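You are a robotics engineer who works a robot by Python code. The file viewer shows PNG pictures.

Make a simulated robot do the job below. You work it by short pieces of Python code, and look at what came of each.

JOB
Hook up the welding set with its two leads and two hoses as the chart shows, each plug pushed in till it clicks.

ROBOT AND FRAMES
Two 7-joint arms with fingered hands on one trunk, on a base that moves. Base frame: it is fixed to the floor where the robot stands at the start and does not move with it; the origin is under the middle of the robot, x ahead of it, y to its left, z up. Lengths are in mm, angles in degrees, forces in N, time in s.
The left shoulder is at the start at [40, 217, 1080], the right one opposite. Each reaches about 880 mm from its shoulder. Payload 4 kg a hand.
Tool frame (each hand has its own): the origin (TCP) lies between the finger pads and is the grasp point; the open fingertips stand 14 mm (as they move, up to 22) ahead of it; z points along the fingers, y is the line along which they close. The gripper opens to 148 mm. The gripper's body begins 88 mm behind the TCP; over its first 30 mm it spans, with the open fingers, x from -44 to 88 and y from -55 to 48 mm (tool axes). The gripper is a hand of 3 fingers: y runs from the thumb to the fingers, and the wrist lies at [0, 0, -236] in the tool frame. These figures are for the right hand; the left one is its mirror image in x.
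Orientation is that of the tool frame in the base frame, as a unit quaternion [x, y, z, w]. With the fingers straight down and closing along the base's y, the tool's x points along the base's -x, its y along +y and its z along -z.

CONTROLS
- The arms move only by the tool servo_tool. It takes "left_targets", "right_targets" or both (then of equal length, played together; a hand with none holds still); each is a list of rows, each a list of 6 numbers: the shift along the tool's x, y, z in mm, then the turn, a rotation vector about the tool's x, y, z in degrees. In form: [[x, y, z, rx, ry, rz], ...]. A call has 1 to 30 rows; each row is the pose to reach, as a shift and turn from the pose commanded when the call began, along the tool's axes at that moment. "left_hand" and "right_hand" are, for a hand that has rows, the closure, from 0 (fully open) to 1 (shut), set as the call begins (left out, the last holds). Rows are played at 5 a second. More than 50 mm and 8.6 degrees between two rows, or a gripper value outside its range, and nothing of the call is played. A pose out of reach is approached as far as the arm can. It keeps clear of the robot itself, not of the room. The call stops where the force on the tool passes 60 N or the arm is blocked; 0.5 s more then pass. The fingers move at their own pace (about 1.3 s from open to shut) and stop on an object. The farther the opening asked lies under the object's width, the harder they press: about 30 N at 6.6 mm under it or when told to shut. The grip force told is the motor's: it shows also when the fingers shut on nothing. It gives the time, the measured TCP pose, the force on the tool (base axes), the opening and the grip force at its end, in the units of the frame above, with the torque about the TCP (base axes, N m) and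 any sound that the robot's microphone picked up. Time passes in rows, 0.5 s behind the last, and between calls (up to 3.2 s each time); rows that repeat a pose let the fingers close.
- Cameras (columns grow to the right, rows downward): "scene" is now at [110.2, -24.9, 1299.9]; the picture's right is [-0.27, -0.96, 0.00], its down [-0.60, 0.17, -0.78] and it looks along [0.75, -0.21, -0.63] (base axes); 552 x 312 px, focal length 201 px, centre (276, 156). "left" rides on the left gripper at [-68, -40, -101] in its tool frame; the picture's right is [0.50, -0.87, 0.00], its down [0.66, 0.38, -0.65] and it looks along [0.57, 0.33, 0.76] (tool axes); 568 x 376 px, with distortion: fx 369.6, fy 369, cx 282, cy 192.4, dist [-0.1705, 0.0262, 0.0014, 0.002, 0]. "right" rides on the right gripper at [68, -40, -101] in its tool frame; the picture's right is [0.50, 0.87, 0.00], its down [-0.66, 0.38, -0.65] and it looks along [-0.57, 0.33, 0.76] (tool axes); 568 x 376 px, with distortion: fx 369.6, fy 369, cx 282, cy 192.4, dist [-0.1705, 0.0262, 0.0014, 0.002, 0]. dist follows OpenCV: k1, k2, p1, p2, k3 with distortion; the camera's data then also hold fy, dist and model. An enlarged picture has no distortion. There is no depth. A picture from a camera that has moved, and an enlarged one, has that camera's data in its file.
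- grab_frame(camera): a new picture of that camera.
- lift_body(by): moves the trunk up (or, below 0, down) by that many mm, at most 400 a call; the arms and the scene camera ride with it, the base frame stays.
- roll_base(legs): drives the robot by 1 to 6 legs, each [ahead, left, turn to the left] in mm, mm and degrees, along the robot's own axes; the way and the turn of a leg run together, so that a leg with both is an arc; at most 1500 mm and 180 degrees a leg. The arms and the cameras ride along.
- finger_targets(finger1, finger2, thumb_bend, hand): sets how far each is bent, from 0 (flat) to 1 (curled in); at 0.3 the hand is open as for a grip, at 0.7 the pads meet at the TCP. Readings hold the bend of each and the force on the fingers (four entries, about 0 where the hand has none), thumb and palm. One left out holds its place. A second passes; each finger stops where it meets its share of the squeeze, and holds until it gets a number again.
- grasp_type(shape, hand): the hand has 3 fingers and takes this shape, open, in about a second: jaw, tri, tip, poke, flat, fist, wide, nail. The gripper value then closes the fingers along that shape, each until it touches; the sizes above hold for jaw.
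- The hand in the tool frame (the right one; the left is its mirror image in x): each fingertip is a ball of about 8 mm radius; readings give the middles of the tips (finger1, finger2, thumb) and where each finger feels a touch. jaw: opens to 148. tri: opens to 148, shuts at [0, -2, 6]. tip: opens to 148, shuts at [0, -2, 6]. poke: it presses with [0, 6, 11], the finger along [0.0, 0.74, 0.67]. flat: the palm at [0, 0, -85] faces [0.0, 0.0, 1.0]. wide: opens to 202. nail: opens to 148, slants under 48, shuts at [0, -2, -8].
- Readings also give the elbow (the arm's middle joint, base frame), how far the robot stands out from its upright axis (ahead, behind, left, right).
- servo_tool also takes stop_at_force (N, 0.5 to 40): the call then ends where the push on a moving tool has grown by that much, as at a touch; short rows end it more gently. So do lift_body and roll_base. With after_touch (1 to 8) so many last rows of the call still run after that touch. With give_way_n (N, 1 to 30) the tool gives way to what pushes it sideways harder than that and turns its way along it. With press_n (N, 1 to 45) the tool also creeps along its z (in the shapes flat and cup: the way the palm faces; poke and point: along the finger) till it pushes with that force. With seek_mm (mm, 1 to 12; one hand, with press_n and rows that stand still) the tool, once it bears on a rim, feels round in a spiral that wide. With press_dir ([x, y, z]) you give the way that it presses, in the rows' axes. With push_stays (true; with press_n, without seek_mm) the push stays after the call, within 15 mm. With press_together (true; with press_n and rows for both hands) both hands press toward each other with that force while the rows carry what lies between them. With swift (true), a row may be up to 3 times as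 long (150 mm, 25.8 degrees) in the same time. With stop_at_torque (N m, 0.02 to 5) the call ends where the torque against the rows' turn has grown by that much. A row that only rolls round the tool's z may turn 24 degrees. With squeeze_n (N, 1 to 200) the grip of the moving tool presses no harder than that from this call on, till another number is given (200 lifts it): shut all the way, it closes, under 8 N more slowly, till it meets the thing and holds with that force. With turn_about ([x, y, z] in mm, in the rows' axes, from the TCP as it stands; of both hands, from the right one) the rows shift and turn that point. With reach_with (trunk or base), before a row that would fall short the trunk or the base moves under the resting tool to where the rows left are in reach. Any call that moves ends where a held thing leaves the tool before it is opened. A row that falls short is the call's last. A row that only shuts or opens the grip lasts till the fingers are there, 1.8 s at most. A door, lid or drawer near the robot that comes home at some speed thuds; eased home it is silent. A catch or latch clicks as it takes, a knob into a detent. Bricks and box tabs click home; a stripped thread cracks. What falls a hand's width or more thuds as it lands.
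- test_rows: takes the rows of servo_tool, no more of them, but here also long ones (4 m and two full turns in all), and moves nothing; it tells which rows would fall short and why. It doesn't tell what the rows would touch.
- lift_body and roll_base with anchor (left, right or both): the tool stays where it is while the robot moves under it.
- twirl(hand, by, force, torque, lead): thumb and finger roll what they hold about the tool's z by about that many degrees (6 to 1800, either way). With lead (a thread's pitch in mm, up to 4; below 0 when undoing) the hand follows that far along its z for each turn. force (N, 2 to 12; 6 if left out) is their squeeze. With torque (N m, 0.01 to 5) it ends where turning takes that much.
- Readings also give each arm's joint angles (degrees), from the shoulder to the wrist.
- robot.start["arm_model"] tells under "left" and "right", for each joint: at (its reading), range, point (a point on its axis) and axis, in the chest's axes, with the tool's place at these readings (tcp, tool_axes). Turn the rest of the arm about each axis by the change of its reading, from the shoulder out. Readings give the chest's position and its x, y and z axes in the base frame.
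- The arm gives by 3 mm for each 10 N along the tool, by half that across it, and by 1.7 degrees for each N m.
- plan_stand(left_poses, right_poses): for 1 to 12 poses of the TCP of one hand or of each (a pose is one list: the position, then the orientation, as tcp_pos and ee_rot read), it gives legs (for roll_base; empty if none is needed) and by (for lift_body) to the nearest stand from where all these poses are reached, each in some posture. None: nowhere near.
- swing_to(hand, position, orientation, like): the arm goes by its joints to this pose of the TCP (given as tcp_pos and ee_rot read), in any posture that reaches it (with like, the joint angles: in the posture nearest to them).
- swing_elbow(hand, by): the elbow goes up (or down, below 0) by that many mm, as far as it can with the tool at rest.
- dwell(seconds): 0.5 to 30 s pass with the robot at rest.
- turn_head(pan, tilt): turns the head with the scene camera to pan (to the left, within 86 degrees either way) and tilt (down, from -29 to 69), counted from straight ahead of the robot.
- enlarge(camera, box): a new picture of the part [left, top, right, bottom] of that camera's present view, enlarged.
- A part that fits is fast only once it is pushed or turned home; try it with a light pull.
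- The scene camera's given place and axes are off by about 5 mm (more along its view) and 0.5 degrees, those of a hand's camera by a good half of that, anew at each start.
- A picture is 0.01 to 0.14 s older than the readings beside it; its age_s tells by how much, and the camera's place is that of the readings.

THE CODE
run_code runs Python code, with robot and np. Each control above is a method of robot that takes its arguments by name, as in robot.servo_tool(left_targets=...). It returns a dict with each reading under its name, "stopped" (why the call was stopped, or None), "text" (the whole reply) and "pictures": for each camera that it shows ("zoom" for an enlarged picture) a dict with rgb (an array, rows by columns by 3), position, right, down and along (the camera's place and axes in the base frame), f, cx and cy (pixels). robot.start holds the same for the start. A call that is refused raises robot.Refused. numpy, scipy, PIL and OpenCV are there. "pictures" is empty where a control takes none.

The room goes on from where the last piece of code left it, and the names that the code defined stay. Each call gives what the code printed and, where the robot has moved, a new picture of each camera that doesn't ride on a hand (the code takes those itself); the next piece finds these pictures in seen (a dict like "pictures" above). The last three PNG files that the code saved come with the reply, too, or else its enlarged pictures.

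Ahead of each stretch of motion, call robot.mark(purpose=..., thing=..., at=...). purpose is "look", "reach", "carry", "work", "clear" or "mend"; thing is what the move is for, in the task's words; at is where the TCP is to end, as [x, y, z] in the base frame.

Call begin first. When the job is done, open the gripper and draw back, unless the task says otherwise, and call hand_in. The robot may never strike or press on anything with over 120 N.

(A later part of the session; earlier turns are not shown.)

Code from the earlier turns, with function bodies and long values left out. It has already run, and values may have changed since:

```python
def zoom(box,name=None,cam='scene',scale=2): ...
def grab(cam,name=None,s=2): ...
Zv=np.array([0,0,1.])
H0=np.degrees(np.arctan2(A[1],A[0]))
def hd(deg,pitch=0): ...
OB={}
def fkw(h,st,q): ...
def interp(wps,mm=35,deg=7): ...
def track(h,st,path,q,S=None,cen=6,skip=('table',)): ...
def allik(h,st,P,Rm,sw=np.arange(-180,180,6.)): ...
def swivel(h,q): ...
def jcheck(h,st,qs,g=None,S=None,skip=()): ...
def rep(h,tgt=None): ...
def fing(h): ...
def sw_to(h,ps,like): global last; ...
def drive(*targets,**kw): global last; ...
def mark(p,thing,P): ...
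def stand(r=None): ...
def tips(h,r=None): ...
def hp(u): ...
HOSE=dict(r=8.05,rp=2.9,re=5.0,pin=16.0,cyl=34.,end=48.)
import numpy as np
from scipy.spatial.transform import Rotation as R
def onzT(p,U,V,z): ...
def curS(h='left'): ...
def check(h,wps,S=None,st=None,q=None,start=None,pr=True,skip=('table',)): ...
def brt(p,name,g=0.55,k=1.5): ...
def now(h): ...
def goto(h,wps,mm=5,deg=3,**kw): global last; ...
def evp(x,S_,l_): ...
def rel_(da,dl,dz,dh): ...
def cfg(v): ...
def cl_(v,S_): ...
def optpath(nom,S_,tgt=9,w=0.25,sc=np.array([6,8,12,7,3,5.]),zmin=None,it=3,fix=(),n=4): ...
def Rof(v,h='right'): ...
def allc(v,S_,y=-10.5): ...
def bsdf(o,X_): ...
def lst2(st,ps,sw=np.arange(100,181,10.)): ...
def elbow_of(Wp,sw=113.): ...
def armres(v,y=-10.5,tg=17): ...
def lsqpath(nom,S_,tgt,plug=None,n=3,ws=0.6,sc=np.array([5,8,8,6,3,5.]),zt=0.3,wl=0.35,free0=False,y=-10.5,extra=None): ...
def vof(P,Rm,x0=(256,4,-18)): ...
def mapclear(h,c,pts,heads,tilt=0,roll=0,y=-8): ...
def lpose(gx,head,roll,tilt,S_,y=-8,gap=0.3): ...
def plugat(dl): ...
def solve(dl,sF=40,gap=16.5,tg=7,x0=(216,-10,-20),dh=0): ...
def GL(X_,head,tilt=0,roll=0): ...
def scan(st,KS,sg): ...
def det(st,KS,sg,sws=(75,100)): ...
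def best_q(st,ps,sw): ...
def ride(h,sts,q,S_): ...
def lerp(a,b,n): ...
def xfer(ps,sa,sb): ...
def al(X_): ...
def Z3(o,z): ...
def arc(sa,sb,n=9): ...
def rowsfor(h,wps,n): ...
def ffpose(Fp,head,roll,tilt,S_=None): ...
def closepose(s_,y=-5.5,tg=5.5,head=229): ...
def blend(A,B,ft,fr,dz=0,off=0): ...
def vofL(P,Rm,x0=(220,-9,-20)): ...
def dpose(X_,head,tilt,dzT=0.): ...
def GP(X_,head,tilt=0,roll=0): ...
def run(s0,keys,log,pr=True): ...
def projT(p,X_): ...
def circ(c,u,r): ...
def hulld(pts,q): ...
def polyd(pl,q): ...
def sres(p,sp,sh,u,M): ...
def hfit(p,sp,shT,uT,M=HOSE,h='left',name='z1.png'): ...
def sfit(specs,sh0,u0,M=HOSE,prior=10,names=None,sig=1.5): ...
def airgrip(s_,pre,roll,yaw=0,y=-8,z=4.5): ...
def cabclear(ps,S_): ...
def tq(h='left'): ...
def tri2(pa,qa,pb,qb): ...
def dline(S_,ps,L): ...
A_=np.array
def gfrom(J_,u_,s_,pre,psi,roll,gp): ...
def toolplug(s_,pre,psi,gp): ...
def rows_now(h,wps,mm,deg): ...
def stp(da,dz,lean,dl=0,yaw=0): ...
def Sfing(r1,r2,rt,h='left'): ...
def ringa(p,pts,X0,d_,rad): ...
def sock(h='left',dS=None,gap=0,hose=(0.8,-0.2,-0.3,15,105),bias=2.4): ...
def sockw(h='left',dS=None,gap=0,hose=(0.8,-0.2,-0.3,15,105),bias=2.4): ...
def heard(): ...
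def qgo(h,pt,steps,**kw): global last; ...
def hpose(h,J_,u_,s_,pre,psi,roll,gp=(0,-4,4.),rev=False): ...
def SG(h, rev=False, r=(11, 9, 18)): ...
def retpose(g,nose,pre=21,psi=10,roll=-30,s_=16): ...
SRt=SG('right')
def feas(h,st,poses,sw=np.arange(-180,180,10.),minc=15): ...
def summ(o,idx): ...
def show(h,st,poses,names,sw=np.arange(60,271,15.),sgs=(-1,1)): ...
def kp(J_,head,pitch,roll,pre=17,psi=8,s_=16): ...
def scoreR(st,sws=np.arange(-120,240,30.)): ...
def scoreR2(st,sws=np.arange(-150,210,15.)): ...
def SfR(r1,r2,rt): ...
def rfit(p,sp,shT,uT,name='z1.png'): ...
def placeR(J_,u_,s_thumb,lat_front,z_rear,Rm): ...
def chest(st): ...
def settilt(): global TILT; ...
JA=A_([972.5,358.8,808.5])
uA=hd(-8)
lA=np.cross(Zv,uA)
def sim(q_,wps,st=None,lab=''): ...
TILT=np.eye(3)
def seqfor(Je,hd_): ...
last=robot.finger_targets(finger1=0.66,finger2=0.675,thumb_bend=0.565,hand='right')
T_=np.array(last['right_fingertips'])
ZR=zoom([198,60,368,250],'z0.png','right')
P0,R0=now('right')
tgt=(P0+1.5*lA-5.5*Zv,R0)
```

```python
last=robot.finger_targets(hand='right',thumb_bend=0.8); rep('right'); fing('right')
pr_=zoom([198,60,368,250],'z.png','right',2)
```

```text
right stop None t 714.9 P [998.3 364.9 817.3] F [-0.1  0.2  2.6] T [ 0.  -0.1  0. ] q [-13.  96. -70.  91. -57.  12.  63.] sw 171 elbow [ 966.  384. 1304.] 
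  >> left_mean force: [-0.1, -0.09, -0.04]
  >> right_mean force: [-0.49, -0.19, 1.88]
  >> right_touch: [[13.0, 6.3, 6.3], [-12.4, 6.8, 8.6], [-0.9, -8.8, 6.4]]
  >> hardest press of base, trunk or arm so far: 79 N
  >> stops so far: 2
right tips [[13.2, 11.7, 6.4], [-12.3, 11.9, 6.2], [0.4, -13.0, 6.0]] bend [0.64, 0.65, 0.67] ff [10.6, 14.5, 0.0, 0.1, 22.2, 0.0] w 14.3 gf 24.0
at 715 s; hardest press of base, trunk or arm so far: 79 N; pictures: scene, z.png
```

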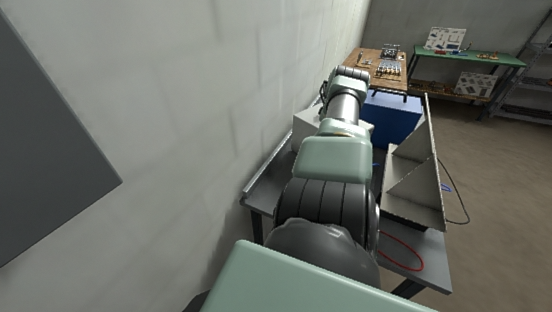

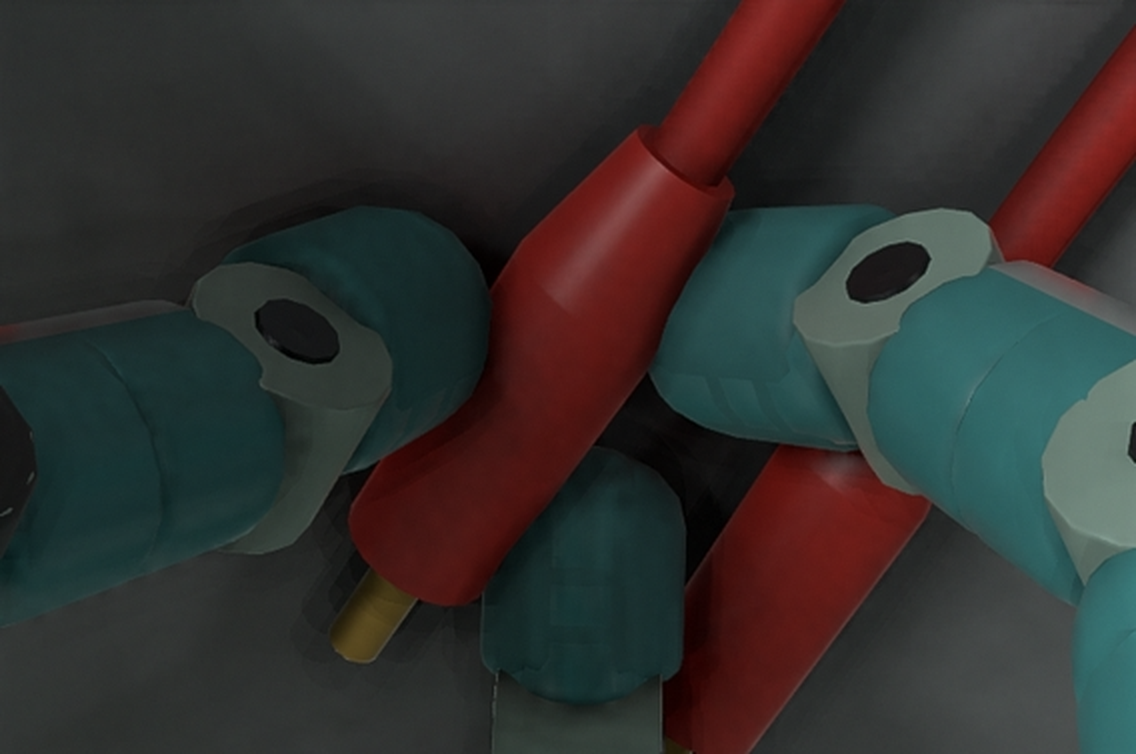

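```python
p=pr_
sp=dict(body=[(492,290),(375,462),(648,375),(545,510)],pin=[(372,570),(333,632),(417,602),(378,655)],rear=[(640,127),(735,190)])
print(HOSE)
print(stand(), last['robot x, y, heading'], H0)
print([ (k,OB[k]) for k in ('cab','cab2','wall','splash')] if isinstance(OB,dict) else None)
```

```text
{'r': 8.05, 'rp': 2.9, 're': 5.0, 'pin': 16.0, 'cyl': 34.0, 'end': 48.0}
(np.float64(835.8249923731544), np.float64(995.824981269297), np.float64(6.206060997216504), np.float64(1296.3)) [1120.9, 630.4, -12.7] -18.906060997216503
[('cab', ('b', array([1233., 1700., 1300.]), array([[1., 0., 0.],
       [0., 1., 0.],
       [0., 0., 1.]]), array([ 80., 290., 490.]))), ('cab2', ('b', array([1260., 1050., 1500.]), array([[1., 0., 0.],
       [0., 1., 0.],
       [0., 0., 1.]]), array([ 55., 190., 230.]))), ('wall', ('b', array([1360.,    0., 1500.]), array([[0., 1., 0.],
       [1., 0., 0.],
       [0., 0., 1.]]), array([3000.,   50., 1500.]))), ('splash', ('b', array([1252., -185.,  828.]), array([[0., 1., 0.],
       [1., 0., 0.],
       [0., 0., 1.]]), array([695.,   6.,  24.])))]
at 715 s; hardest press of base, trunk or arm so far: 79 N; pictures: none, as the robot has not moved
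```

```python
P0,R0=now('right')
sh_,u_=JA+48*uA+2*lA,uA
shT,uT=rfit(pr_,sp,R0.T@(sh_-P0),R0.T@u_,'z1.png')
print(shT,uT)
q0=np.array(last['right_joint angles']); st0=stand()
settilt(); T0=TILT.copy()
def lev(J_,head,pitch=0):
    "pose of the hand holding the plug with the present grip, no roll"
    u1=hd(head,pitch); un=R0@uT; h0,p0=hp(un)
    Q=R.from_rotvec(Zv*np.radians(head-h0)).as_matrix()@R.from_rotvec(-np.cross(Zv,hd(h0))*np.radians(pitch-p0)).as_matrix()
    Rm=Q@R0; return A_(J_,float)-Rm@(shT-48*uT),Rm
TILT=np.eye(3)
for st in [(836,996,6,1296),(880,1060,6,1296),(920,1100,6,1296),(900,1130,6,1296),(850,1130,6,1296),(850,1130,20,1296)]:
    print(st)
    for nm,ps in (('rel',lev((1020,555,806),50,-5)),('grip',kp((1020,555,800),50,-10,0,16.5,6,17.5))):
        r=feas('right',st,[ps],sw=np.arange(140,241,20.))[0]
        print('  ',nm,[(k,v[2].round(0).astype(int).tolist(),int(v[0])) for k,v in r.items() if abs(v[2][0])<70][:8])
TILT=T0
```

```text
res px [0, 5, 1, -1, -1, 0, 1, 0, 0, 1] sd [0.6, 0.2, 0.7, 0.6, 1.5]
sh [1020.2  364.2  808.4] (354.3, 2.2) J [972.5 368.9 806.6] | tool: s 24.7 y -0.0 z 9.5 yaw 1.3 prelean -2.3
[-23.2  -0.5   8.6] [-1. -0. -0.]
(836, 996, 6, 1296)
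   rel [((140, -1), [59, 85, -123, 127, 58, -63, -56], 16), ((140, 1), [59, 85, -123, 127, -156, 63, 91], 7)]
   grip []
(880, 1060, 6, 1296)
   rel [((160, -1), [-32, 96, -43, 122, 46, -43, -60], 21)]
   grip [((160, -1), [60, 99, -135, 115, 42, -21, -85], 11), ((160, 1), [60, 99, -135, 115, -149, 21, 84], 11), ((180, -1), [-47, 99, -43, 115, -16, -18, -20], 19)]
(920, 1100, 6, 1296)
   rel [((160, -1), [48, 99, -123, 118, 48, -39, -75], 23), ((160, 1), [48, 99, -123, 118, -152, 39, 85], 11), ((180, -1), [-45, 101, -45, 118, 21, -29, -43], 21)]
   grip [((180, -1), [10, 97, -100, 109, -32, -9, -15], 35), ((180, 1), [10, 97, -100, 109, 143, 9, 160], 11)]
(900, 1130, 6, 1296)
   rel [((160, -1), [31, 98, -105, 112, 56, -33, -85], 32), ((160, 1), [31, 98, -105, 112, -141, 33, 78], 22), ((180, -1), [-48, 103, -41, 112, 25, -21, -49], 17)]
   grip [((160, -1), [65, 103, -140, 102, 89, -14, -141], 7), ((160, 1), [65, 103, -140, 102, -98, 14, 32], 7), ((180, -1), [-11, 97, -79, 102, -84, -6, 38], 41), ((180, 1), [-11, 97, -79, 102, 93, 6, -144], 27)]
(850, 1130, 6, 1296)
   rel [((160, -1), [-29, 98, -45, 108, 63, -31, -85], 35), ((160, 1), [-29, 98, -45, 108, -132, 31, 79], 31)]
   grip [((160, -1), [39, 97, -113, 100, 95, -14, -140], 31), ((160, 1), [39, 97, -113, 100, -92, 14, 33], 34), ((180, -1), [-50, 101, -39, 100, -99, -6, 61], 15), ((180, 1), [-50, 101, -39, 100, 78, 6, -122], 15)]
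(850, 1130, 20, 1296)
   rel [((180, -1), [27, 100, -117, 108, 29, -16, -56], 29)]
   grip [((200, -1), [-1, 95, -106, 98, -87, -26, 62], 41), ((200, 1), [-1, 95, -106, 98, 80, 26, -131], 41)]
at 715 s; hardest press of base, trunk or arm so far: 79 N; pictures: z1.png
```

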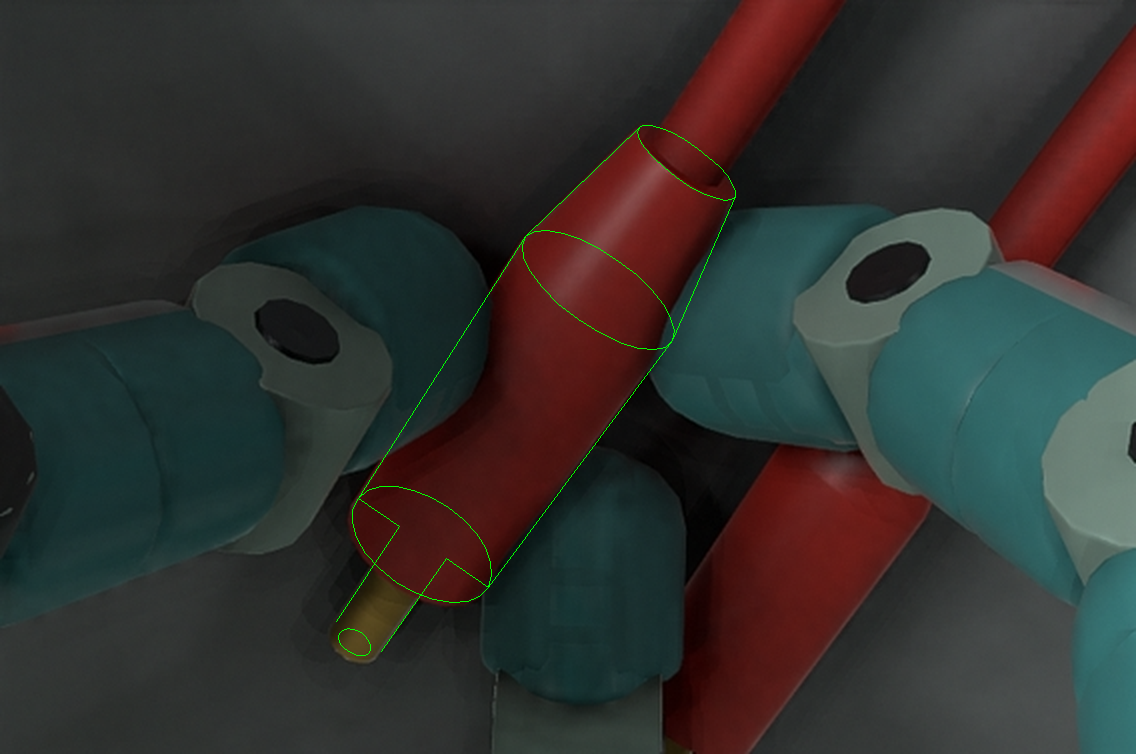

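```python
TILT=np.eye(3)
stR=(836,996,6.2,1296)
pl=(P0+60*Zv,R0)
def tr1(q_,st,a,b):
    o=track('right',st,interp([a,b],12,4),q_,S=SRt,skip=('table',),cen=0); return o
qL=tr1(q0,stR,fkw('right',stR,q0),(fkw('right',stR,q0)[0]+60*Zv,fkw('right',stR,q0)[1]))['q'][-1]; print(qL.round(0))
for st in [(850,1130,6,1296),(880,1130,6,1296),(900,1100,8,1296),(850,1100,8,1296),(830,1130,15,1296),(800,1130,20,1296),(850,1170,8,1296)]:
    ps=fkw('right',st,qL); print(st,'ride to',ps[0].round(0))
    o=tr1(qL,st,ps,lev((1020,555,806),50,-5)); q1=o['q'][-1]; print('   rel',q1.round(0),'m',o['marg'],'e',o['err'],'j6 path',np.array(o['q'])[::3,5].round(0))
    for roll in (0,-15,-30):
        o=tr1(q1,st,fkw('right',st,q1),kp((1020,555,800),50,-10,roll,16.5,6,17.5)); print('     roll',roll,o['q'][-1].round(0),'m',o['marg'],'e',o['err'],'sw',round(swivel('right',o['q'][-1])))
TILT=T0
```

```text
[ -6. 105. -77.  99. -49.  13.  56.]
(850, 1130, 6, 1296) ride to [1003.  514.  857.]
   rel [-63. 110. -26. 108.  30. -16. -48.] m 3 e 0.3 j6 path [ 12.   7.  -3.  -8. -11.]
     roll 0 [-35.  99. -50. 100.  12.   1. -57.] m 8 e 0.2 sw 174
     roll -15 [-16.  96. -73. 108. -31. -26.  -9.] m 10 e 0.1 sw 178
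     roll -30 [-31.  91. -64. 111. -30. -54.  -3.] m 10 e 0.1 sw -173
(880, 1130, 6, 1296) ride to [1033.  514.  857.]
   rel [-63. 110. -31. 111.  11. -18. -30.] m 3 e 0.2 j6 path [ 11.   6.  -6. -11. -14.]
     roll 0 [ -5.  97. -81. 102. -19.   0. -30.] m 10 e 0.3 sw 174
     roll -15 [-27.  96. -69. 109. -39. -32.   2.] m 10 e 0.1 sw -173
     roll -30 [-40.  90. -61. 111. -33. -59.   2.] m 9 e 0.0 sw -165
(900, 1100, 8, 1296) ride to [1074.  490.  857.]
   rel [-63. 107. -34. 117.   4. -26. -20.] m 3 e 0.2 j6 path [ 10.   1. -14. -18. -24.]
     roll 0 [-19.  98. -75. 108. -51. -13.  11.] m 10 e 0.3 sw -175
     roll -15 [-44.  95. -59. 114. -36. -44.   6.] m 9 e 0.0 sw -163
     roll -30 [-53.  87. -52. 115. -31. -67.   2.] m 7 e 0.0 sw -158
(850, 1100, 8, 1296) ride to [1024.  490.  857.]
   rel [-63. 109. -27. 114.  24. -22. -38.] m 3 e 0.3 j6 path [ 11.   3. -12. -13. -19.]
     roll 0 [-23.  98. -63. 106.  -6.  -6. -35.] m 9 e 0.1 sw 175
     roll -15 [-31.  96. -62. 113. -27. -35.  -6.] m 9 e 0.1 sw -176
     roll -30 [-43.  89. -54. 115. -25. -61.  -4.] m 9 e 0.0 sw -170
(830, 1130, 15, 1296) ride to [1078.  546.  857.]
   rel [-63. 108. -38. 107. -20. -14.   5.] m 3 e 0.3 j6 path [ 11.   6.  -7. -13.]
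     roll 0 [  12.   97. -103.   98. -113.   -8.   74.] m 14 e 0.2 sw -179
     roll -15 [-44.  96. -61. 106. -45. -40.  22.] m 8 e 0.0 sw -162
     roll -30 [-55.  89. -51. 109. -32. -63.  13.] m 5 e 0.0 sw -158
(800, 1130, 20, 1296) ride to [1098.  569.  857.]
   rel [-63. 107. -41. 104. -39. -14.  27.] m 3 e 0.3 j6 path [ 11.   6.  -4. -13.]
     roll 0 [-26.  97. -75.  95. -98. -20.  73.] m 16 e 0.3 sw -166
     roll -15 [-56.  96. -53. 104. -47. -44.  33.] m 5 e 0.0 sw -156
     roll -30 [-62.  88. -46. 107. -31. -64.  18.] m 3 e 0.0 sw -155
(850, 1170, 8, 1296) ride to [1024.  560.  857.]
   rel [ -42.  102.  -42.  101. -122.   15.   80.] m 21 e 0.3 j6 path [12. 11.  8.  6. 13.]
     roll 0 [ -61.  102.  -37.   91. -115.  -19.   87.] m 5 e 0.2 sw -169
     roll -15 [  48.  100. -126.   99. -160.    6.   99.] m 4 e 20.4 sw 165
     roll -30 [  73.  111. -141.  104. -160.   14.   80.] m 4 e 50.6 sw 151
at 715 s; hardest press of base, trunk or arm so far: 79 N; pictures: none, as the robot has not moved
```

```python
def levr(J_,head,pitch=0,roll=0):
    P_,R_=lev(J_,head,pitch); Rm=R.from_rotvec(hd(head,pitch)*np.radians(roll)).as_matrix()@R_
    return A_(J_,float)-Rm@(shT-48*uT),Rm
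settilt()
J0=P0+R0@(shT-48*uT); print(J0)
for roll,head in ((-20,0),(-25,10),(-30,20)):
    settilt()
    w=[levr(J0+[0,0,25],-6,2,0),levr(J0+[0,10,65],head,0,roll)]
    qL=sim(q0,w,st0,'lift roll %d head %d'%(roll,head))
    TILT=np.eye(3)
    for st in [(850,1130,6,1296),(880,1130,6,1296),(870,1150,6,1296)]:
        ps=fkw('right',st,qL); print('  ride to J',(ps[0]+ps[1]@(shT-48*uT)).round(0))
        sim(qL,[levr((1020,555,806),50,-5,roll),kp((1020,555,800),50,-10,-25,16.5,6,17.5)],st,'  '+str(st))
settilt()
```

```text
[972.5 368.9 806.6]
lift roll -20 head 0
    [-11, 100, -72, 94, -53, 12, 60] m47 e0 c136 j6min12
    [-62, 119, -40, 117, 2, -33, 43] m3 e0 c158 j6min3
  ride to J [981. 525. 852.]
  (850, 1130, 6, 1296)
    [-62, 100, -26, 119, 8, -53, -18] m4 e0 c157 j6min35
    [-58, 95, -39, 110, -31, -48, 1] m5 e0 c182 j6min48
  ride to J [1011.  525.  852.]
  (880, 1130, 6, 1296)
    [-62, 99, -32, 120, 2, -56, -12] m4 e0 c128 j6min35
    [-61, 94, -41, 111, -35, -53, 5] m5 e0 c182 j6min52
  ride to J [1001.  545.  852.]
  (870, 1150, 6, 1296)
    [-62, 101, -32, 117, -1, -51, -10] m4 e0 c137 j6min35
    [-58, 95, -43, 107, -38, -49, 9] m6 e0 c182 j6min48
lift roll -25 head 10
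    [-11, 100, -72, 94, -53, 12, 60] m47 e0 c136 j6min12
    [-62, 115, -39, 121, 8, -48, 34] m4 e0 c156 j6min3
  ride to J [981. 525. 852.]
  (850, 1130, 6, 1296)
    [-63, 95, -25, 120, 7, -61, -18] m3 e0 c174 j6min50
    [-62, 95, -35, 110, -31, -49, 2] m3 e0 c182 j6min48
  ride to J [1011.  525.  852.]
  (880, 1130, 6, 1296)
    [-62, 94, -30, 121, 1, -64, -12] m4 e0 c145 j6min50
    [-63, 94, -39, 111, -35, -53, 6] m3 e0 c182 j6min52
  ride to J [1001.  545.  852.]
  (870, 1150, 6, 1296)
    [-62, 97, -31, 118, -1, -59, -10] m4 e0 c154 j6min50
    [-62, 95, -39, 107, -38, -50, 9] m4 e0 c182 j6min49
lift roll -30 head 20
    [-11, 100, -72, 94, -53, 12, 60] m47 e0 c136 j6min12
    [-62, 110, -38, 124, 9, -63, 27] m4 e0 c154 j6min3
  ride to J [981. 525. 852.]
  (850, 1130, 6, 1296)
    [-63, 90, -23, 121, 5, -69, -19] m3 e0 c199 j6min64
    [-63, 95, -35, 110, -31, -49, 2] m3 e0 c182 j6min49
  ride to J [1011.  525.  852.]
  (880, 1130, 6, 1296)
    [-63, 89, -29, 121, 0, -71, -12] m3 e0 c172 j6min65
    [-62, 94, -39, 111, -35, -53, 6] m3 e0 c182 j6min52
  ride to J [1001.  545.  852.]
  (870, 1150, 6, 1296)
    [-63, 92, -29, 118, -1, -67, -10] m3 e0 c172 j6min64
    [-63, 95, -39, 107, -38, -50, 10] m3 e0 c182 j6min49
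at 715 s; hardest press of base, trunk or arm so far: 79 N; pictures: none, as the robot has not moved
```

```python
class G_: pass
gg=G_(); gg.sh=shT; gg.u=uT
settilt()
wl=[levr(J0+[0,0,22],-6,2,0),levr(J0+[0,12,65],18,0,0)]
qL=sim(q0,wl,st0,'lift')
TILT=np.eye(3)
for st in [(850,1130,6,1296),(870,1140,6,1296)]:
    ps=fkw('right',st,qL); print('ride to J',(ps[0]+ps[1]@(shT-48*uT)).round(0))
    for roll in (-12,-20):
        tg=levr((1018,553,835),50,-3,roll)
        sol=[(s,q_,m) for s,q_,m in allik('right',st,*tg,sw=np.arange(150,215,5.)) if q_[5]<0 and abs(q_[0]+10)<30 and m>15]
        for s,q_,m in sol:
            ca,ch,pl=jcheck('right',st,np.linspace(qL,q_,7),g=gg,S=SRt)
            print(st,roll,s,q_.round(0),int(m),ca[:2],ch[:2]); 
        print(pl.round(0))
        if sol: sim(sol[0][1],[levr((1020,555,806),50,-5,roll),kp((1020,555,800),50,-10,-25,16.5,6,17.5)],st,'then')
settilt()
```

```text
lift
    [-11, 99, -72, 94, -53, 12, 60] m48 e0 c137 j6min12
    [-17, 107, -68, 104, -66, 10, 54] m40 e0 c145 j6min9
ride to J [981. 528. 852.]
(850, 1130, 6, 1296) -12 160.0 [ 17. 101. -91. 119.  30. -38. -56.] 24 (220.0, 'cab2') (45.8, 'table')
(850, 1130, 6, 1296) -12 165.0 [ -3. 101. -75. 119.  24. -36. -48.] 24 (220.0, 'cab2') (45.8, 'table')
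(850, 1130, 6, 1296) -12 170.0 [-20. 103. -62. 119.  18. -35. -39.] 24 (220.0, 'cab2') (45.8, 'table')
(850, 1130, 6, 1296) -12 175.0 [-33. 105. -52. 119.  11. -35. -30.] 24 (213.8, 'cab2') (45.8, 'table')
[[1026.  542.  852.   18.   -0.]
 [1049.  568.  849.   23.    6.]
 [1066.  583.  847.   29.   10.]
 [1077.  591.  844.   34.   11.]
 [1078.  593.  841.   40.    9.]
 [1069.  592.  836.   45.    4.]
 [1049.  590.  832.   50.   -3.]]
then
    [16, 95, -91, 116, 32, -42, -55] m26 e0 c218 j6min39
    [17, 93, -108, 110, -30, -43, -8] m28 e0 c182 j6min38
(850, 1130, 6, 1296) -20 165.0 [ 20.  99. -98. 123.  13. -49. -36.] 21 (220.0, 'cab2') (45.8, 'table')
(850, 1130, 6, 1296) -20 170.0 [ -4.  99. -78. 123.   9. -49. -29.] 21 (220.0, 'cab2') (45.8, 'table')
(850, 1130, 6, 1296) -20 175.0 [-25. 101. -61. 123.   6. -49. -22.] 21 (220.0, 'cab2') (45.8, 'table')
(850, 1130, 6, 1296) -20 180.0 [-40. 103. -50. 123.   2. -50. -15.] 21 (214.0, 'cab2') (45.8, 'table')
[[1026.  542.  852.   18.   -0.]
 [1050.  571.  846.   24.    7.]
 [1068.  589.  843.   29.   12.]
 [1079.  598.  840.   35.   13.]
 [1079.  600.  837.   40.   11.]
 [1069.  596.  834.   45.    5.]
 [1049.  590.  832.   50.   -3.]]
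then
    [19, 94, -99, 119, 16, -52, -36] m22 e0 c219 j6min49
    [17, 93, -108, 110, -30, -43, -8] m26 e0 c182 j6min43
ride to J [1001.  538.  852.]
(870, 1140, 6, 1296) -12 165.0 [ 16. 102. -95. 118.  23. -35. -52.] 25 (198.4, 'cab2') (48.1, 'table')
(870, 1140, 6, 1296) -12 170.0 [ -2. 102. -80. 118.  16. -34. -43.] 25 (198.4, 'cab2') (48.1, 'table')
(870, 1140, 6, 1296) -12 175.0 [-18. 103. -68. 118.   9. -33. -33.] 25 (198.4, 'cab2') (48.1, 'table')
(870, 1140, 6, 1296) -12 180.0 [-32. 105. -58. 118.   2. -34. -23.] 25 (193.3, 'cab2') (48.1, 'table')
[[1046.  552.  852.   18.   -0.]
 [1062.  575.  848.   23.    5.]
 [1074.  589.  845.   29.    8.]
 [1079.  596.  843.   34.    9.]
 [1078.  597.  839.   40.    8.]
 [1068.  594.  836.   45.    3.]
 [1049.  590.  832.   50.   -3.]]
then
    [16, 97, -94, 115, 25, -39, -51] m27 e0 c210 j6min36
    [19, 93, -114, 109, -36, -45, -2] m29 e0 c182 j6min36
(870, 1140, 6, 1296) -20 175.0 [ -1. 100. -85. 122.   3. -47. -25.] 22 (198.4, 'cab2') (48.1, 'table')
(870, 1140, 6, 1296) -20 180.0 [-22. 101. -68. 122.  -1. -48. -17.] 22 (198.4, 'cab2') (48.1, 'table')
(870, 1140, 6, 1296) -20 185.0 [-38. 103. -56. 122.  -4. -50. -10.] 22 (194.1, 'cab2') (48.1, 'table')
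[[1046.  552.  852.   18.   -0.]
 [1064.  578.  845.   24.    6.]
 [1077.  594.  841.   29.   10.]
 [1082.  602.  838.   35.   12.]
 [1080.  602.  835.   40.   10.]
 [1069.  597.  833.   45.    5.]
 [1049.  590.  832.   50.   -3.]]
then
    [-1, 95, -83, 118, 8, -51, -29] m23 e0 c208 j6min48
    [-4, 93, -93, 109, -36, -46, 0] m27 e0 c182 j6min45
at 715 s; hardest press of base, trunk or arm so far: 79 N; pictures: none, as the robot has not moved
```

```python
settilt(); o=check('right',wl,S=SRt)
mark('carry','red hose plug',levr((992,558,806),40,-5,-15)[0])
if o['ok']:
    goto('right',wl,mm=9,deg=4)
pr_=zoom([198,60,368,250],'z.png','right',2); p2=grab('right','r.png',2)
```

```text
check {'err': 0.3, 'arm': (137.9, 'cooler', 12, 0), 'hand': (104.2, 'cooler', 32, 5), 'marg': 40} [-17. 107. -68. 104. -66.  10.  55.] sw 174
right stop None t 718.4 P [997.3 385.  881.8] F [-0.5 -0.5 -0.7] T [ 0. -0. -0.] q [-14. 107. -70. 104. -66.  10.  53.] sw 174 elbow [ 982.  396. 1369.] 
  >> right_touch: [[13.1, 6.8, 7.0], [-11.1, 6.4, 7.5], [0.2, -9.1, 6.8]]
  >> right joints allow a turn about the tool's z of: [340.0, -330.0]
  >> hardest press of base, trunk or arm so far: 79 N
  >> stops so far: 2
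right tips [[12.9, 12.6, 5.6], [-12.1, 10.9, 7.5], [0.5, -14.0, 5.7]] bend [0.65, 0.65, 0.67] ff [10.8, 11.4, 0.0, 0.1, 21.9, 0.0] w 14.3 gf 22.1
at 718 s; hardest press of base, trunk or arm so far: 79 N; pictures: scene, z.png, r.png
```

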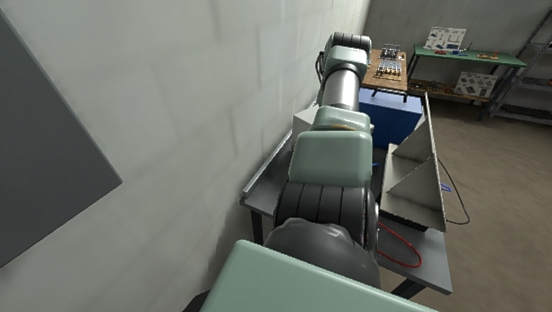

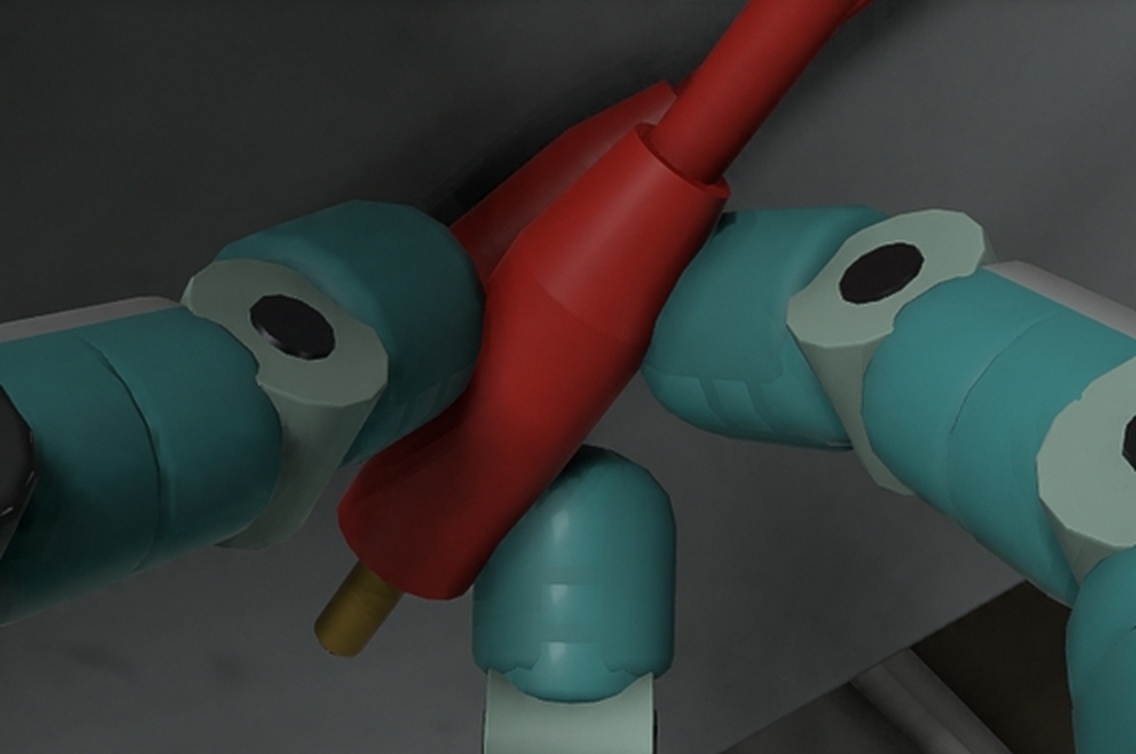

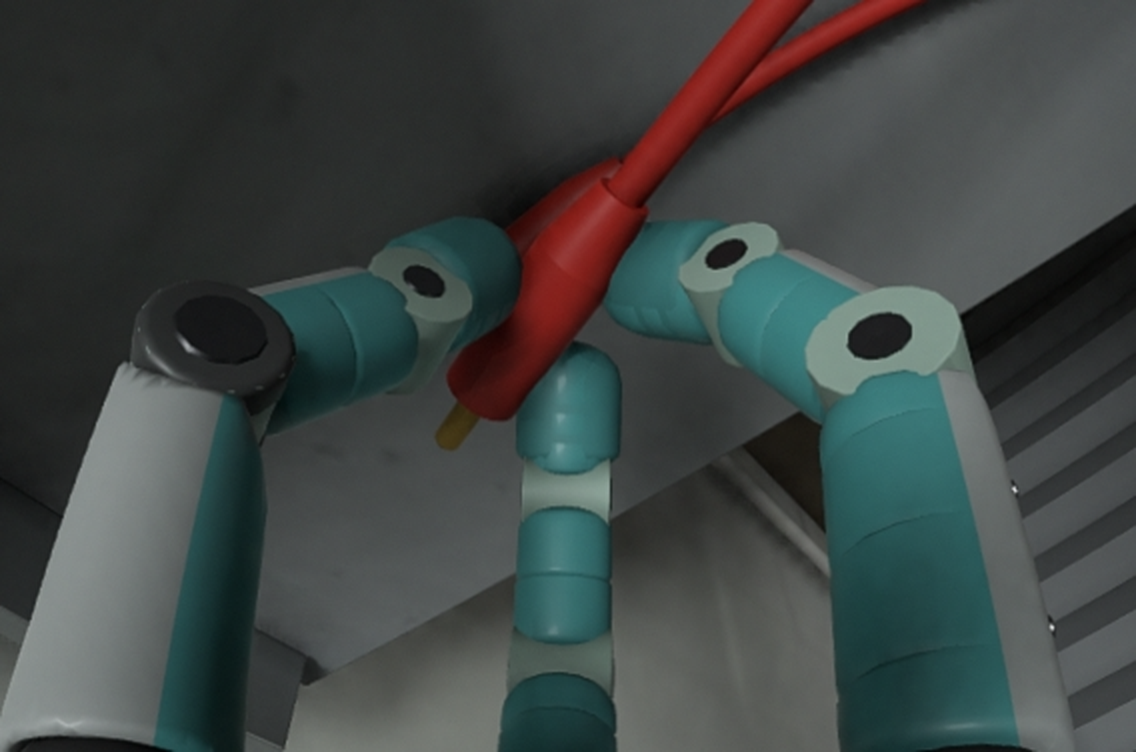

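```python
settilt(); s0=stand(); s1=(s0[0]+10,s0[1]+143,s0[2],s0[3])
rl=ride('left',[s0,s1],np.array(last['left_joint angles']),curS('left')); rr_=ride('right',[s0,s1],np.array(last['right_joint angles']),SRt); print(rl,rr_)
b=last['robot x, y, heading']; bb=al([b[0],b[1],0]); print(bb)
if min(x[0][0] for x in rl+rr_)>30 and min(x[1][0] for x in rl+rr_)>30:
    drive((bb[0]+10,bb[1]+143,6.2))
    print(last['stopped'],stand(),now('right')[0]); fing('right')
p2=grab('right','r.png',2)
```

```text
[((171.9, 'cab'), (138.2, 'cab'), [980.0, 1574.0, 936.0]), ((161.9, 'cab'), (128.2, 'cab'), [990.0, 1717.0, 936.0])] [((177.5, 'cooler'), (66.1, 'table'), [996.0, 385.0, 882.0]), ((223.3, 'cab2'), (66.5, 'table'), [1006.0, 528.0, 882.0])]
[856.2 959.6   0. ]
stand [ 866.9 1108.7    6.2 1293.4] None chest [ 870.9 1109.1 1293.4] [0.0064, 0.0037, 1.0] []
None (np.float64(866.9318721900207), np.float64(1108.6932763218008), np.float64(6.206060997216504), np.float64(1293.4)) [1012.   526.3  881.9]
right tips [[12.9, 12.6, 5.6], [-12.1, 10.9, 7.5], [0.5, -14.0, 5.7]] bend [0.65, 0.65, 0.67] ff [10.3, 11.4, 0.0, 0.1, 21.8, 0.0] w 14.2 gf 21.7
at 721 s; hardest press of base, trunk or arm so far: 79 N; pictures: scene, r.png
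```

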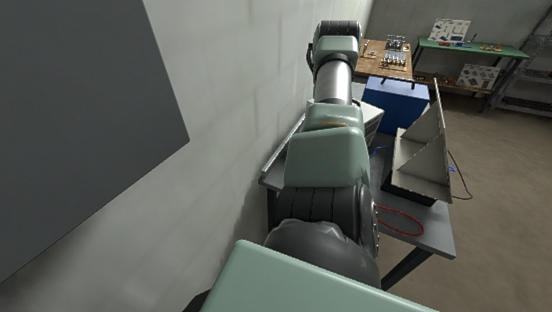

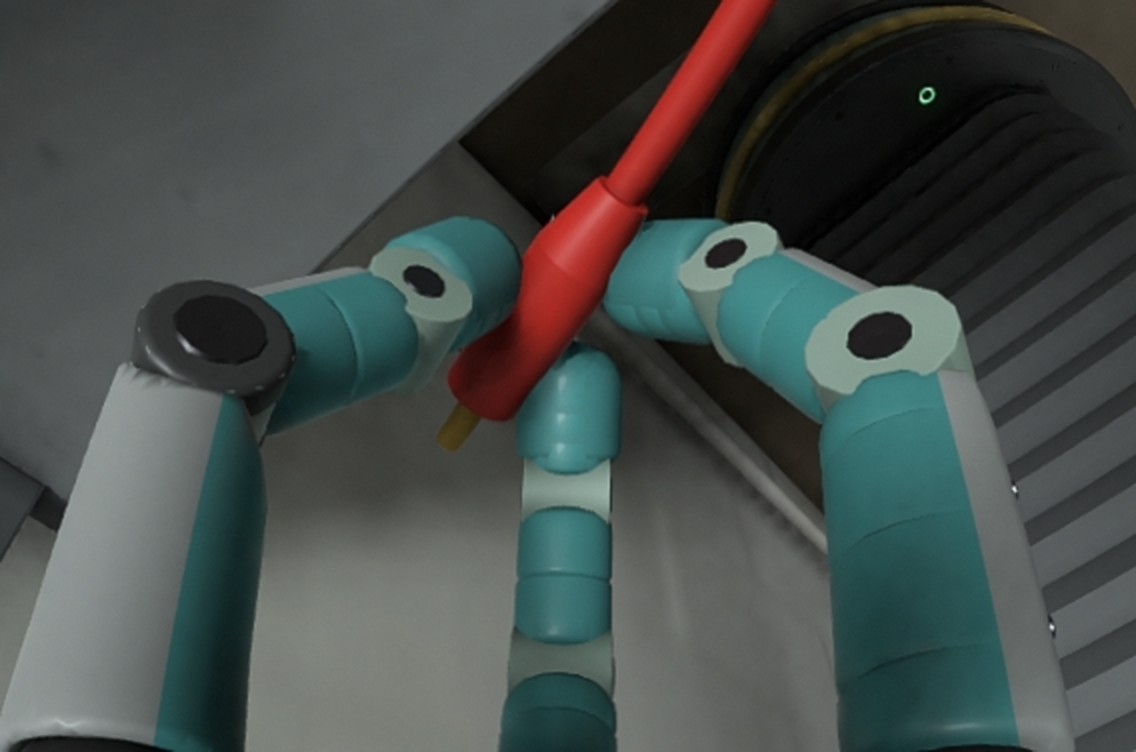

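```python
settilt(); print(last['right_joint angles'], swivel('right',np.array(last['right_joint angles'])))
for U,V in [(612,0),(460,140),(310,272)]:
    print(onzT(p2,U,V,801).round(1))
pz=zoom([360,180,470,270],'z.png','scene',2)
P0,R0=now('right'); print(P0+R0@(shT-48*uT),hp(R0@uT))
```

```text
[-22.6, 112.1, -67.7, 111.0, -62.3, -0.2, 57.5] -178.26875942650074
[973.9 506.8 801. ]
[1025.   507.9  801. ]
[1085.1  505.9  801. ]
[988.1 518.7 872.2] (17.9, 0.4)
at 721 s; hardest press of base, trunk or arm so far: 79 N; pictures: z.png
```

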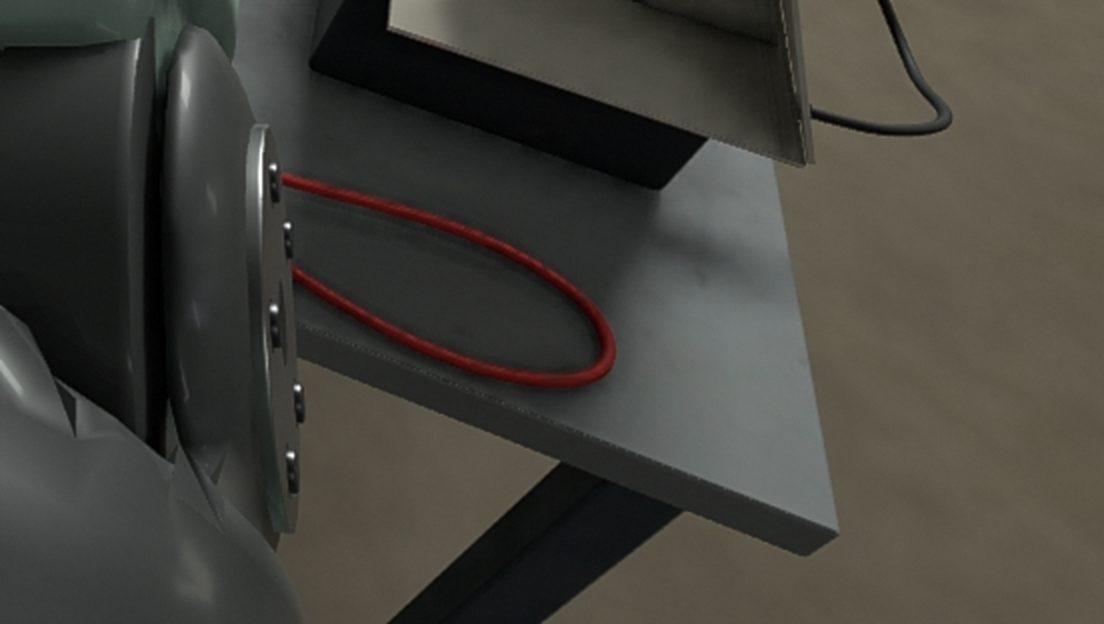

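```python
for U,V in [(612,350),(560,380),(450,358),(300,275),(500,247),(290,182)]: print(onzT(pz,U,V,804.5).round(0),end=' ')
print()
st=stand(); q0=np.array(last['right_joint angles'])
for roll in (-10,-15):
    tg=levr((994,556,826),42,-3,roll)
    sol=[(s,q_,m) for s,q_,m in allik('right',st,*tg,sw=np.arange(150,215,4.)) if q_[5]<0 and abs(q_[0]+10)<30 and m>12]
    for s,q_,m in sol:
        ca,ch,pl=jcheck('right',st,np.linspace(q0,q_,7),g=gg,S=SRt)
        print(roll,s,q_.round(0),int(m),ca[:2],ch[:2]); 
    print(pl.round(0))
    if sol: sim(sol[len(sol)//2][1],[levr((994,556,804),42,-5,roll),kp((1000,545,798),32,-10,-22,16.5,6,17.5)],st,'then')
sim(q0,[levr((994,556,826),42,-3,-12)],st,'rows')
```

```text
[594. 452. 804.] [620. 484. 804.] [673. 496. 804.] [750. 480. 804.] [649. 410. 804.] [761. 417. 804.] 
-10 166.0 [ 11. 100. -91. 122.  27. -40. -43.] 21 (201.5, 'cab2') (44.8, 'table')
-10 170.0 [ -6. 100. -76. 122.  22. -38. -36.] 21 (201.5, 'cab2') (46.8, 'table')
-10 174.0 [-21. 101. -64. 122.  17. -38. -30.] 21 (201.5, 'cab2') (48.9, 'table')
-10 178.0 [-34. 103. -54. 122.  12. -37. -23.] 21 (201.5, 'cab2') (49.8, 'table')
[[1033.  534.  873.   18.    1.]
 [1050.  556.  864.   22.    5.]
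 [1062.  571.  855.   26.    8.]
 [1067.  579.  847.   30.    9.]
 [1064.  583.  839.   34.    7.]
 [1051.  585.  831.   38.    3.]
 [1030.  588.  823.   42.   -3.]]
then
    [-23, 97, -59, 120, 25, -41, -36] m23 e0 c210 j6min39
    [-22, 92, -73, 116, -16, -51, 3] m25 e0 c187 j6min41
-15 170.0 [  7.  99. -90. 125.  17. -47. -30.] 19 (201.5, 'cab2') (48.4, 'table')
-15 174.0 [-13.  99. -73. 125.  13. -47. -24.] 19 (201.5, 'cab2') (50.4, 'table')
-15 178.0 [-30. 100. -59. 125.  10. -47. -18.] 19 (201.5, 'cab2') (51.0, 'table')
[[1033.  534.  873.   18.    1.]
 [1052.  559.  863.   22.    6.]
 [1065.  575.  854.   26.   10.]
 [1071.  583.  847.   30.   11.]
 [1067.  586.  839.   34.    9.]
 [1054.  587.  831.   38.    4.]
 [1030.  588.  823.   42.   -3.]]
then
    [-13, 95, -70, 122, 19, -50, -29] m21 e0 c212 j6min48
    [-15, 92, -79, 116, -16, -51, 2] m23 e0 c187 j6min48
rows
    [-60, 109, -37, 123, -2, -43, 2] m5 e0 c136 j6min12
at 721 s; hardest press of base, trunk or arm so far: 79 N; pictures: none, as the robot has not moved
```

```python
tg=levr((1003,558,826),42,-3,-10)
sol=[(s,q_,m) for s,q_,m in allik('right',st,*tg,sw=np.arange(166,180,2.)) if q_[5]<0 and abs(q_[0]+15)<12 and m>12]
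qg=sol[len(sol)//2][1]; ca,ch,pl=jcheck('right',st,np.linspace(q0,qg,7),g=gg,S=SRt); print(qg.round(0),ca,ch); print(pl.round(0))
if ca[0]>30 and ch[0]>20:
    sw_to('right',tg,qg); fing('right')
    if not last['stopped']:
        w=[levr((1003,558,803),42,-6,-10)]; settilt(); o=check('right',w,S=SRt,skip=())
        if o['ok'] and o['hand'][0]>8: goto('right',w,mm=6,hold=2)
pr_=zoom([198,60,368,250],'z.png','right',2); p2=grab('right','r.png',2); pz=zoom([360,180,470,270],'z2.png','scene',2); tq('right')
```

```text
[-16. 101. -66. 122.  23. -38. -35.] (201.5, 'cab2', 2, 0) (48.9, 'table', 14, 5)
[[1033.  534.  873.   18.    1.]
 [1053.  555.  865.   22.    6.]
 [1069.  568.  858.   26.   10.]
 [1077.  574.  851.   30.   10.]
 [1074.  577.  842.   33.    8.]
 [1061.  581.  833.   37.    3.]
 [1039.  590.  823.   42.   -3.]]
right stop None t 725.4 P [1021.1  575.4  834. ] F [ 0.9 -0.5 -0.4] T [ 0.  0. -0.] q [-17. 101. -66. 123.  21. -38. -34.] sw 171 elbow [ 990.  532. 1333.] err [ 0.1 -0.9 -0.1] 0.26
  >> right_touch: [[11.7, 7.4, 6.7], [-11.9, 6.1, 7.1], [0.1, -8.9, 6.6]]
  >> hardest press of base, trunk or arm so far: 79 N
  >> stops so far: 2
right tips [[12.9, 12.6, 5.6], [-12.1, 10.9, 7.5], [0.5, -14.0, 5.7]] bend [0.65, 0.65, 0.67] ff [10.4, 11.0, 0.0, 0.0, 21.5, 0.0] w 13.9 gf 21.1
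check {'err': 0.0, 'arm': (211.3, 'cab2', 1, 0), 'hand': (40.9, 'table', 16, 1), 'marg': 23} [-19.  95. -60. 119.  32. -45. -42.] sw 165
right stop None t 727.3 P [1022.1  575.7  808.4] F [0.2 0.7 0. ] T [-0. -0. -0.] q [-19.  96. -60. 120.  31. -45. -41.] sw 165 elbow [ 982.  526. 1300.] 
  >> left_mean force: [-0.55, 0.04, -0.05]
  >> right_mean force: [0.51, -0.28, -0.28]
  >> right_touch: [[11.9, 7.2, 6.8], [-11.8, 5.7, 7.0], [0.7, -8.9, 6.2]]
  >> right joints allow a turn about the tool's z of: [210.0, -150.0]
  >> hardest press of base, trunk or arm so far: 79 N
  >> stops so far: 2
right tips [[12.9, 12.6, 5.6], [-12.1, 10.9, 7.5], [0.5, -14.0, 5.7]] bend [0.65, 0.65, 0.67] ff [10.5, 11.1, 0.1, 0.0, 21.5, 0.0] w 13.9 gf 21.0
F [ 0.6 -0.1 -0.3] M about grip: roll -39 nose-up -8 yaw -27
at 727 s; hardest press of base, trunk or arm so far: 79 N; pictures: scene, z.png, r.png, z2.png
```

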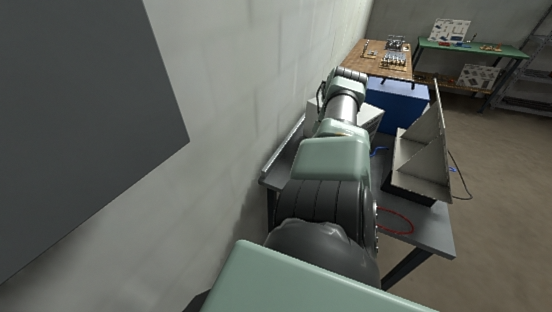

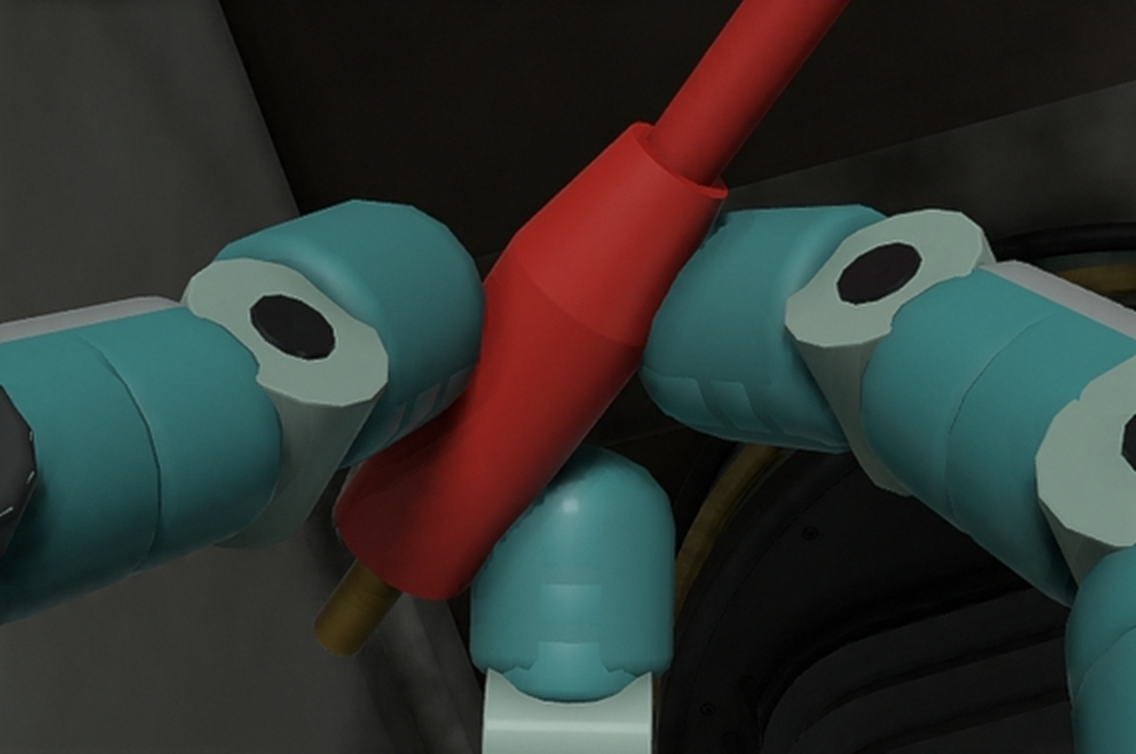

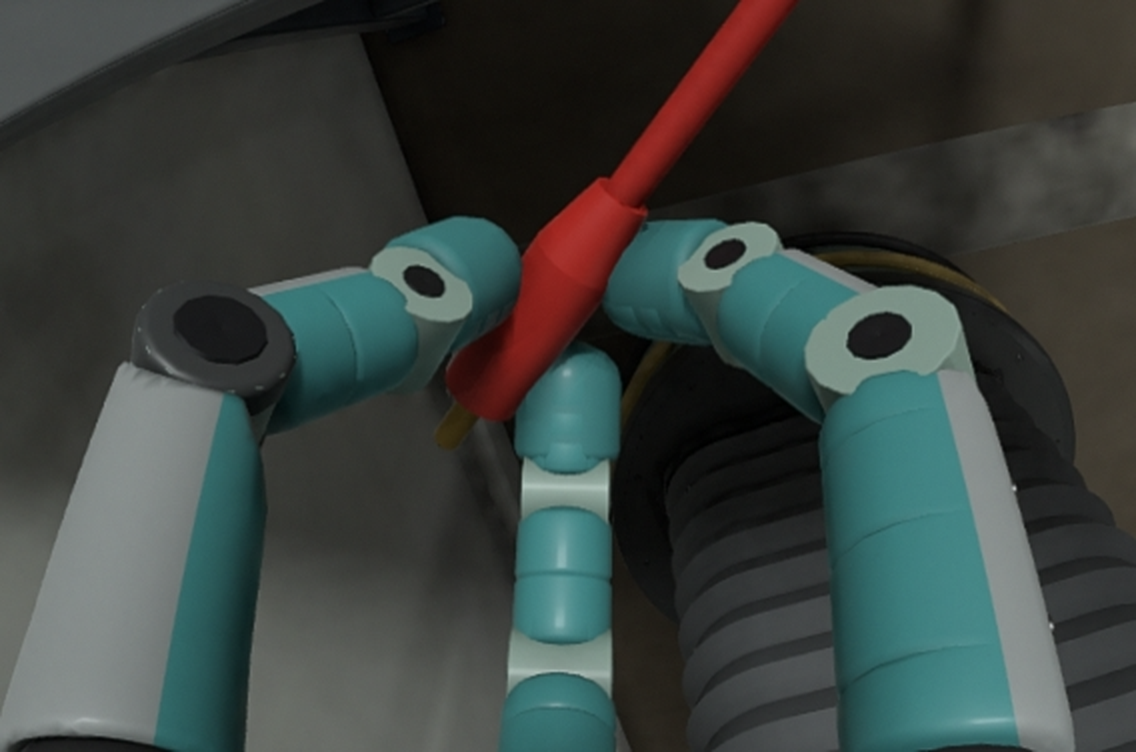

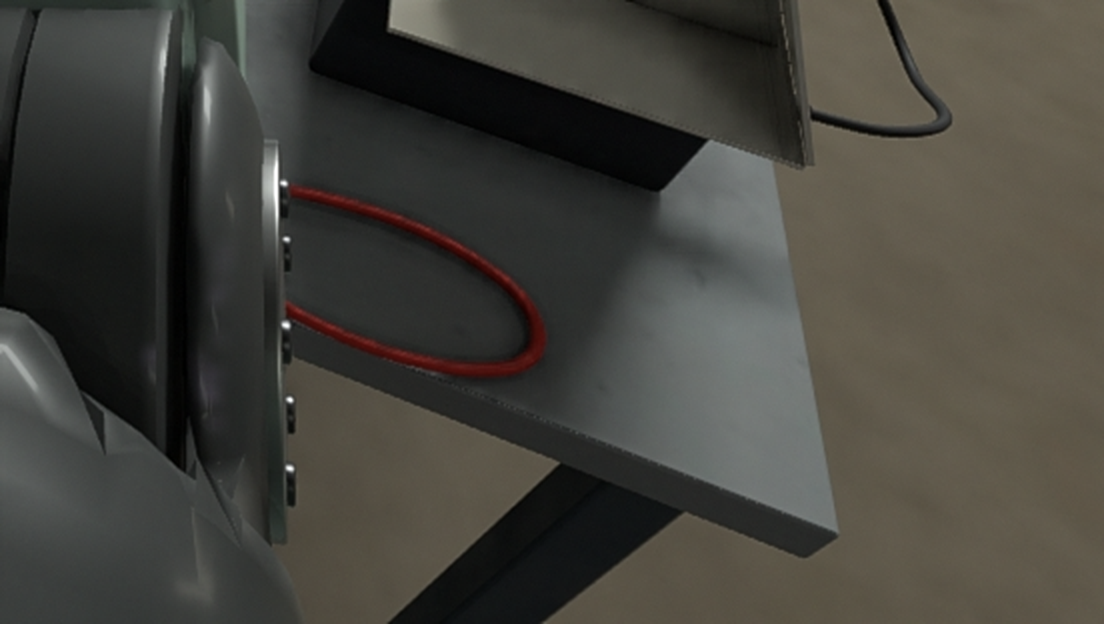

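```python
w=[levr((1001,555,792),40,-11,-12)]; settilt(); o=check('right',w,S=SRt,skip=())
if o['ok'] and o['hand'][0]>8:
    goto('right',w,mm=4,deg=2,hold=3); tq('right')
pz=zoom([360,180,470,270],'z2.png','scene',2);p2=grab('right','r.png',2)
```

```text
check {'err': 0.0, 'arm': (206.3, 'table', 12, 1), 'hand': (34.5, 'table', 16, 1), 'marg': 25} [-18.  91. -57. 118.  40. -56. -43.] sw 158
right stop None t 728.7 P [1020.5  573.4  794.9] F [0.  0.9 0. ] T [ 0. -0.  0.] q [-18.  90. -58. 119.  39. -57. -42.] sw 159 elbow [ 970.  528. 1267.] 
  >> left_mean force: [0.1, -0.36, 0.09]
  >> right_mean force: [0.11, 0.13, -0.44]
  >> right_touch: [[12.1, 6.7, 6.5], [-12.2, 5.7, 6.9], [-0.1, -9.1, 7.3]]
  >> right joints allow a turn about the tool's z of: [210.0, -130.0]
  >> hardest press of base, trunk or arm so far: 79 N
  >> stops so far: 2
right tips [[12.9, 12.6, 5.6], [-12.1, 10.9, 7.5], [0.5, -14.0, 5.7]] bend [0.65, 0.65, 0.67] ff [10.6, 11.0, 0.0, 0.1, 21.5, 0.0] w 13.9 gf 21.2
F [ 0.1  0.2 -0.4] M about grip: roll 10 nose-up 47 yaw 1
at 729 s; hardest press of base, trunk or arm so far: 79 N; pictures: scene, z2.png, r.png
```

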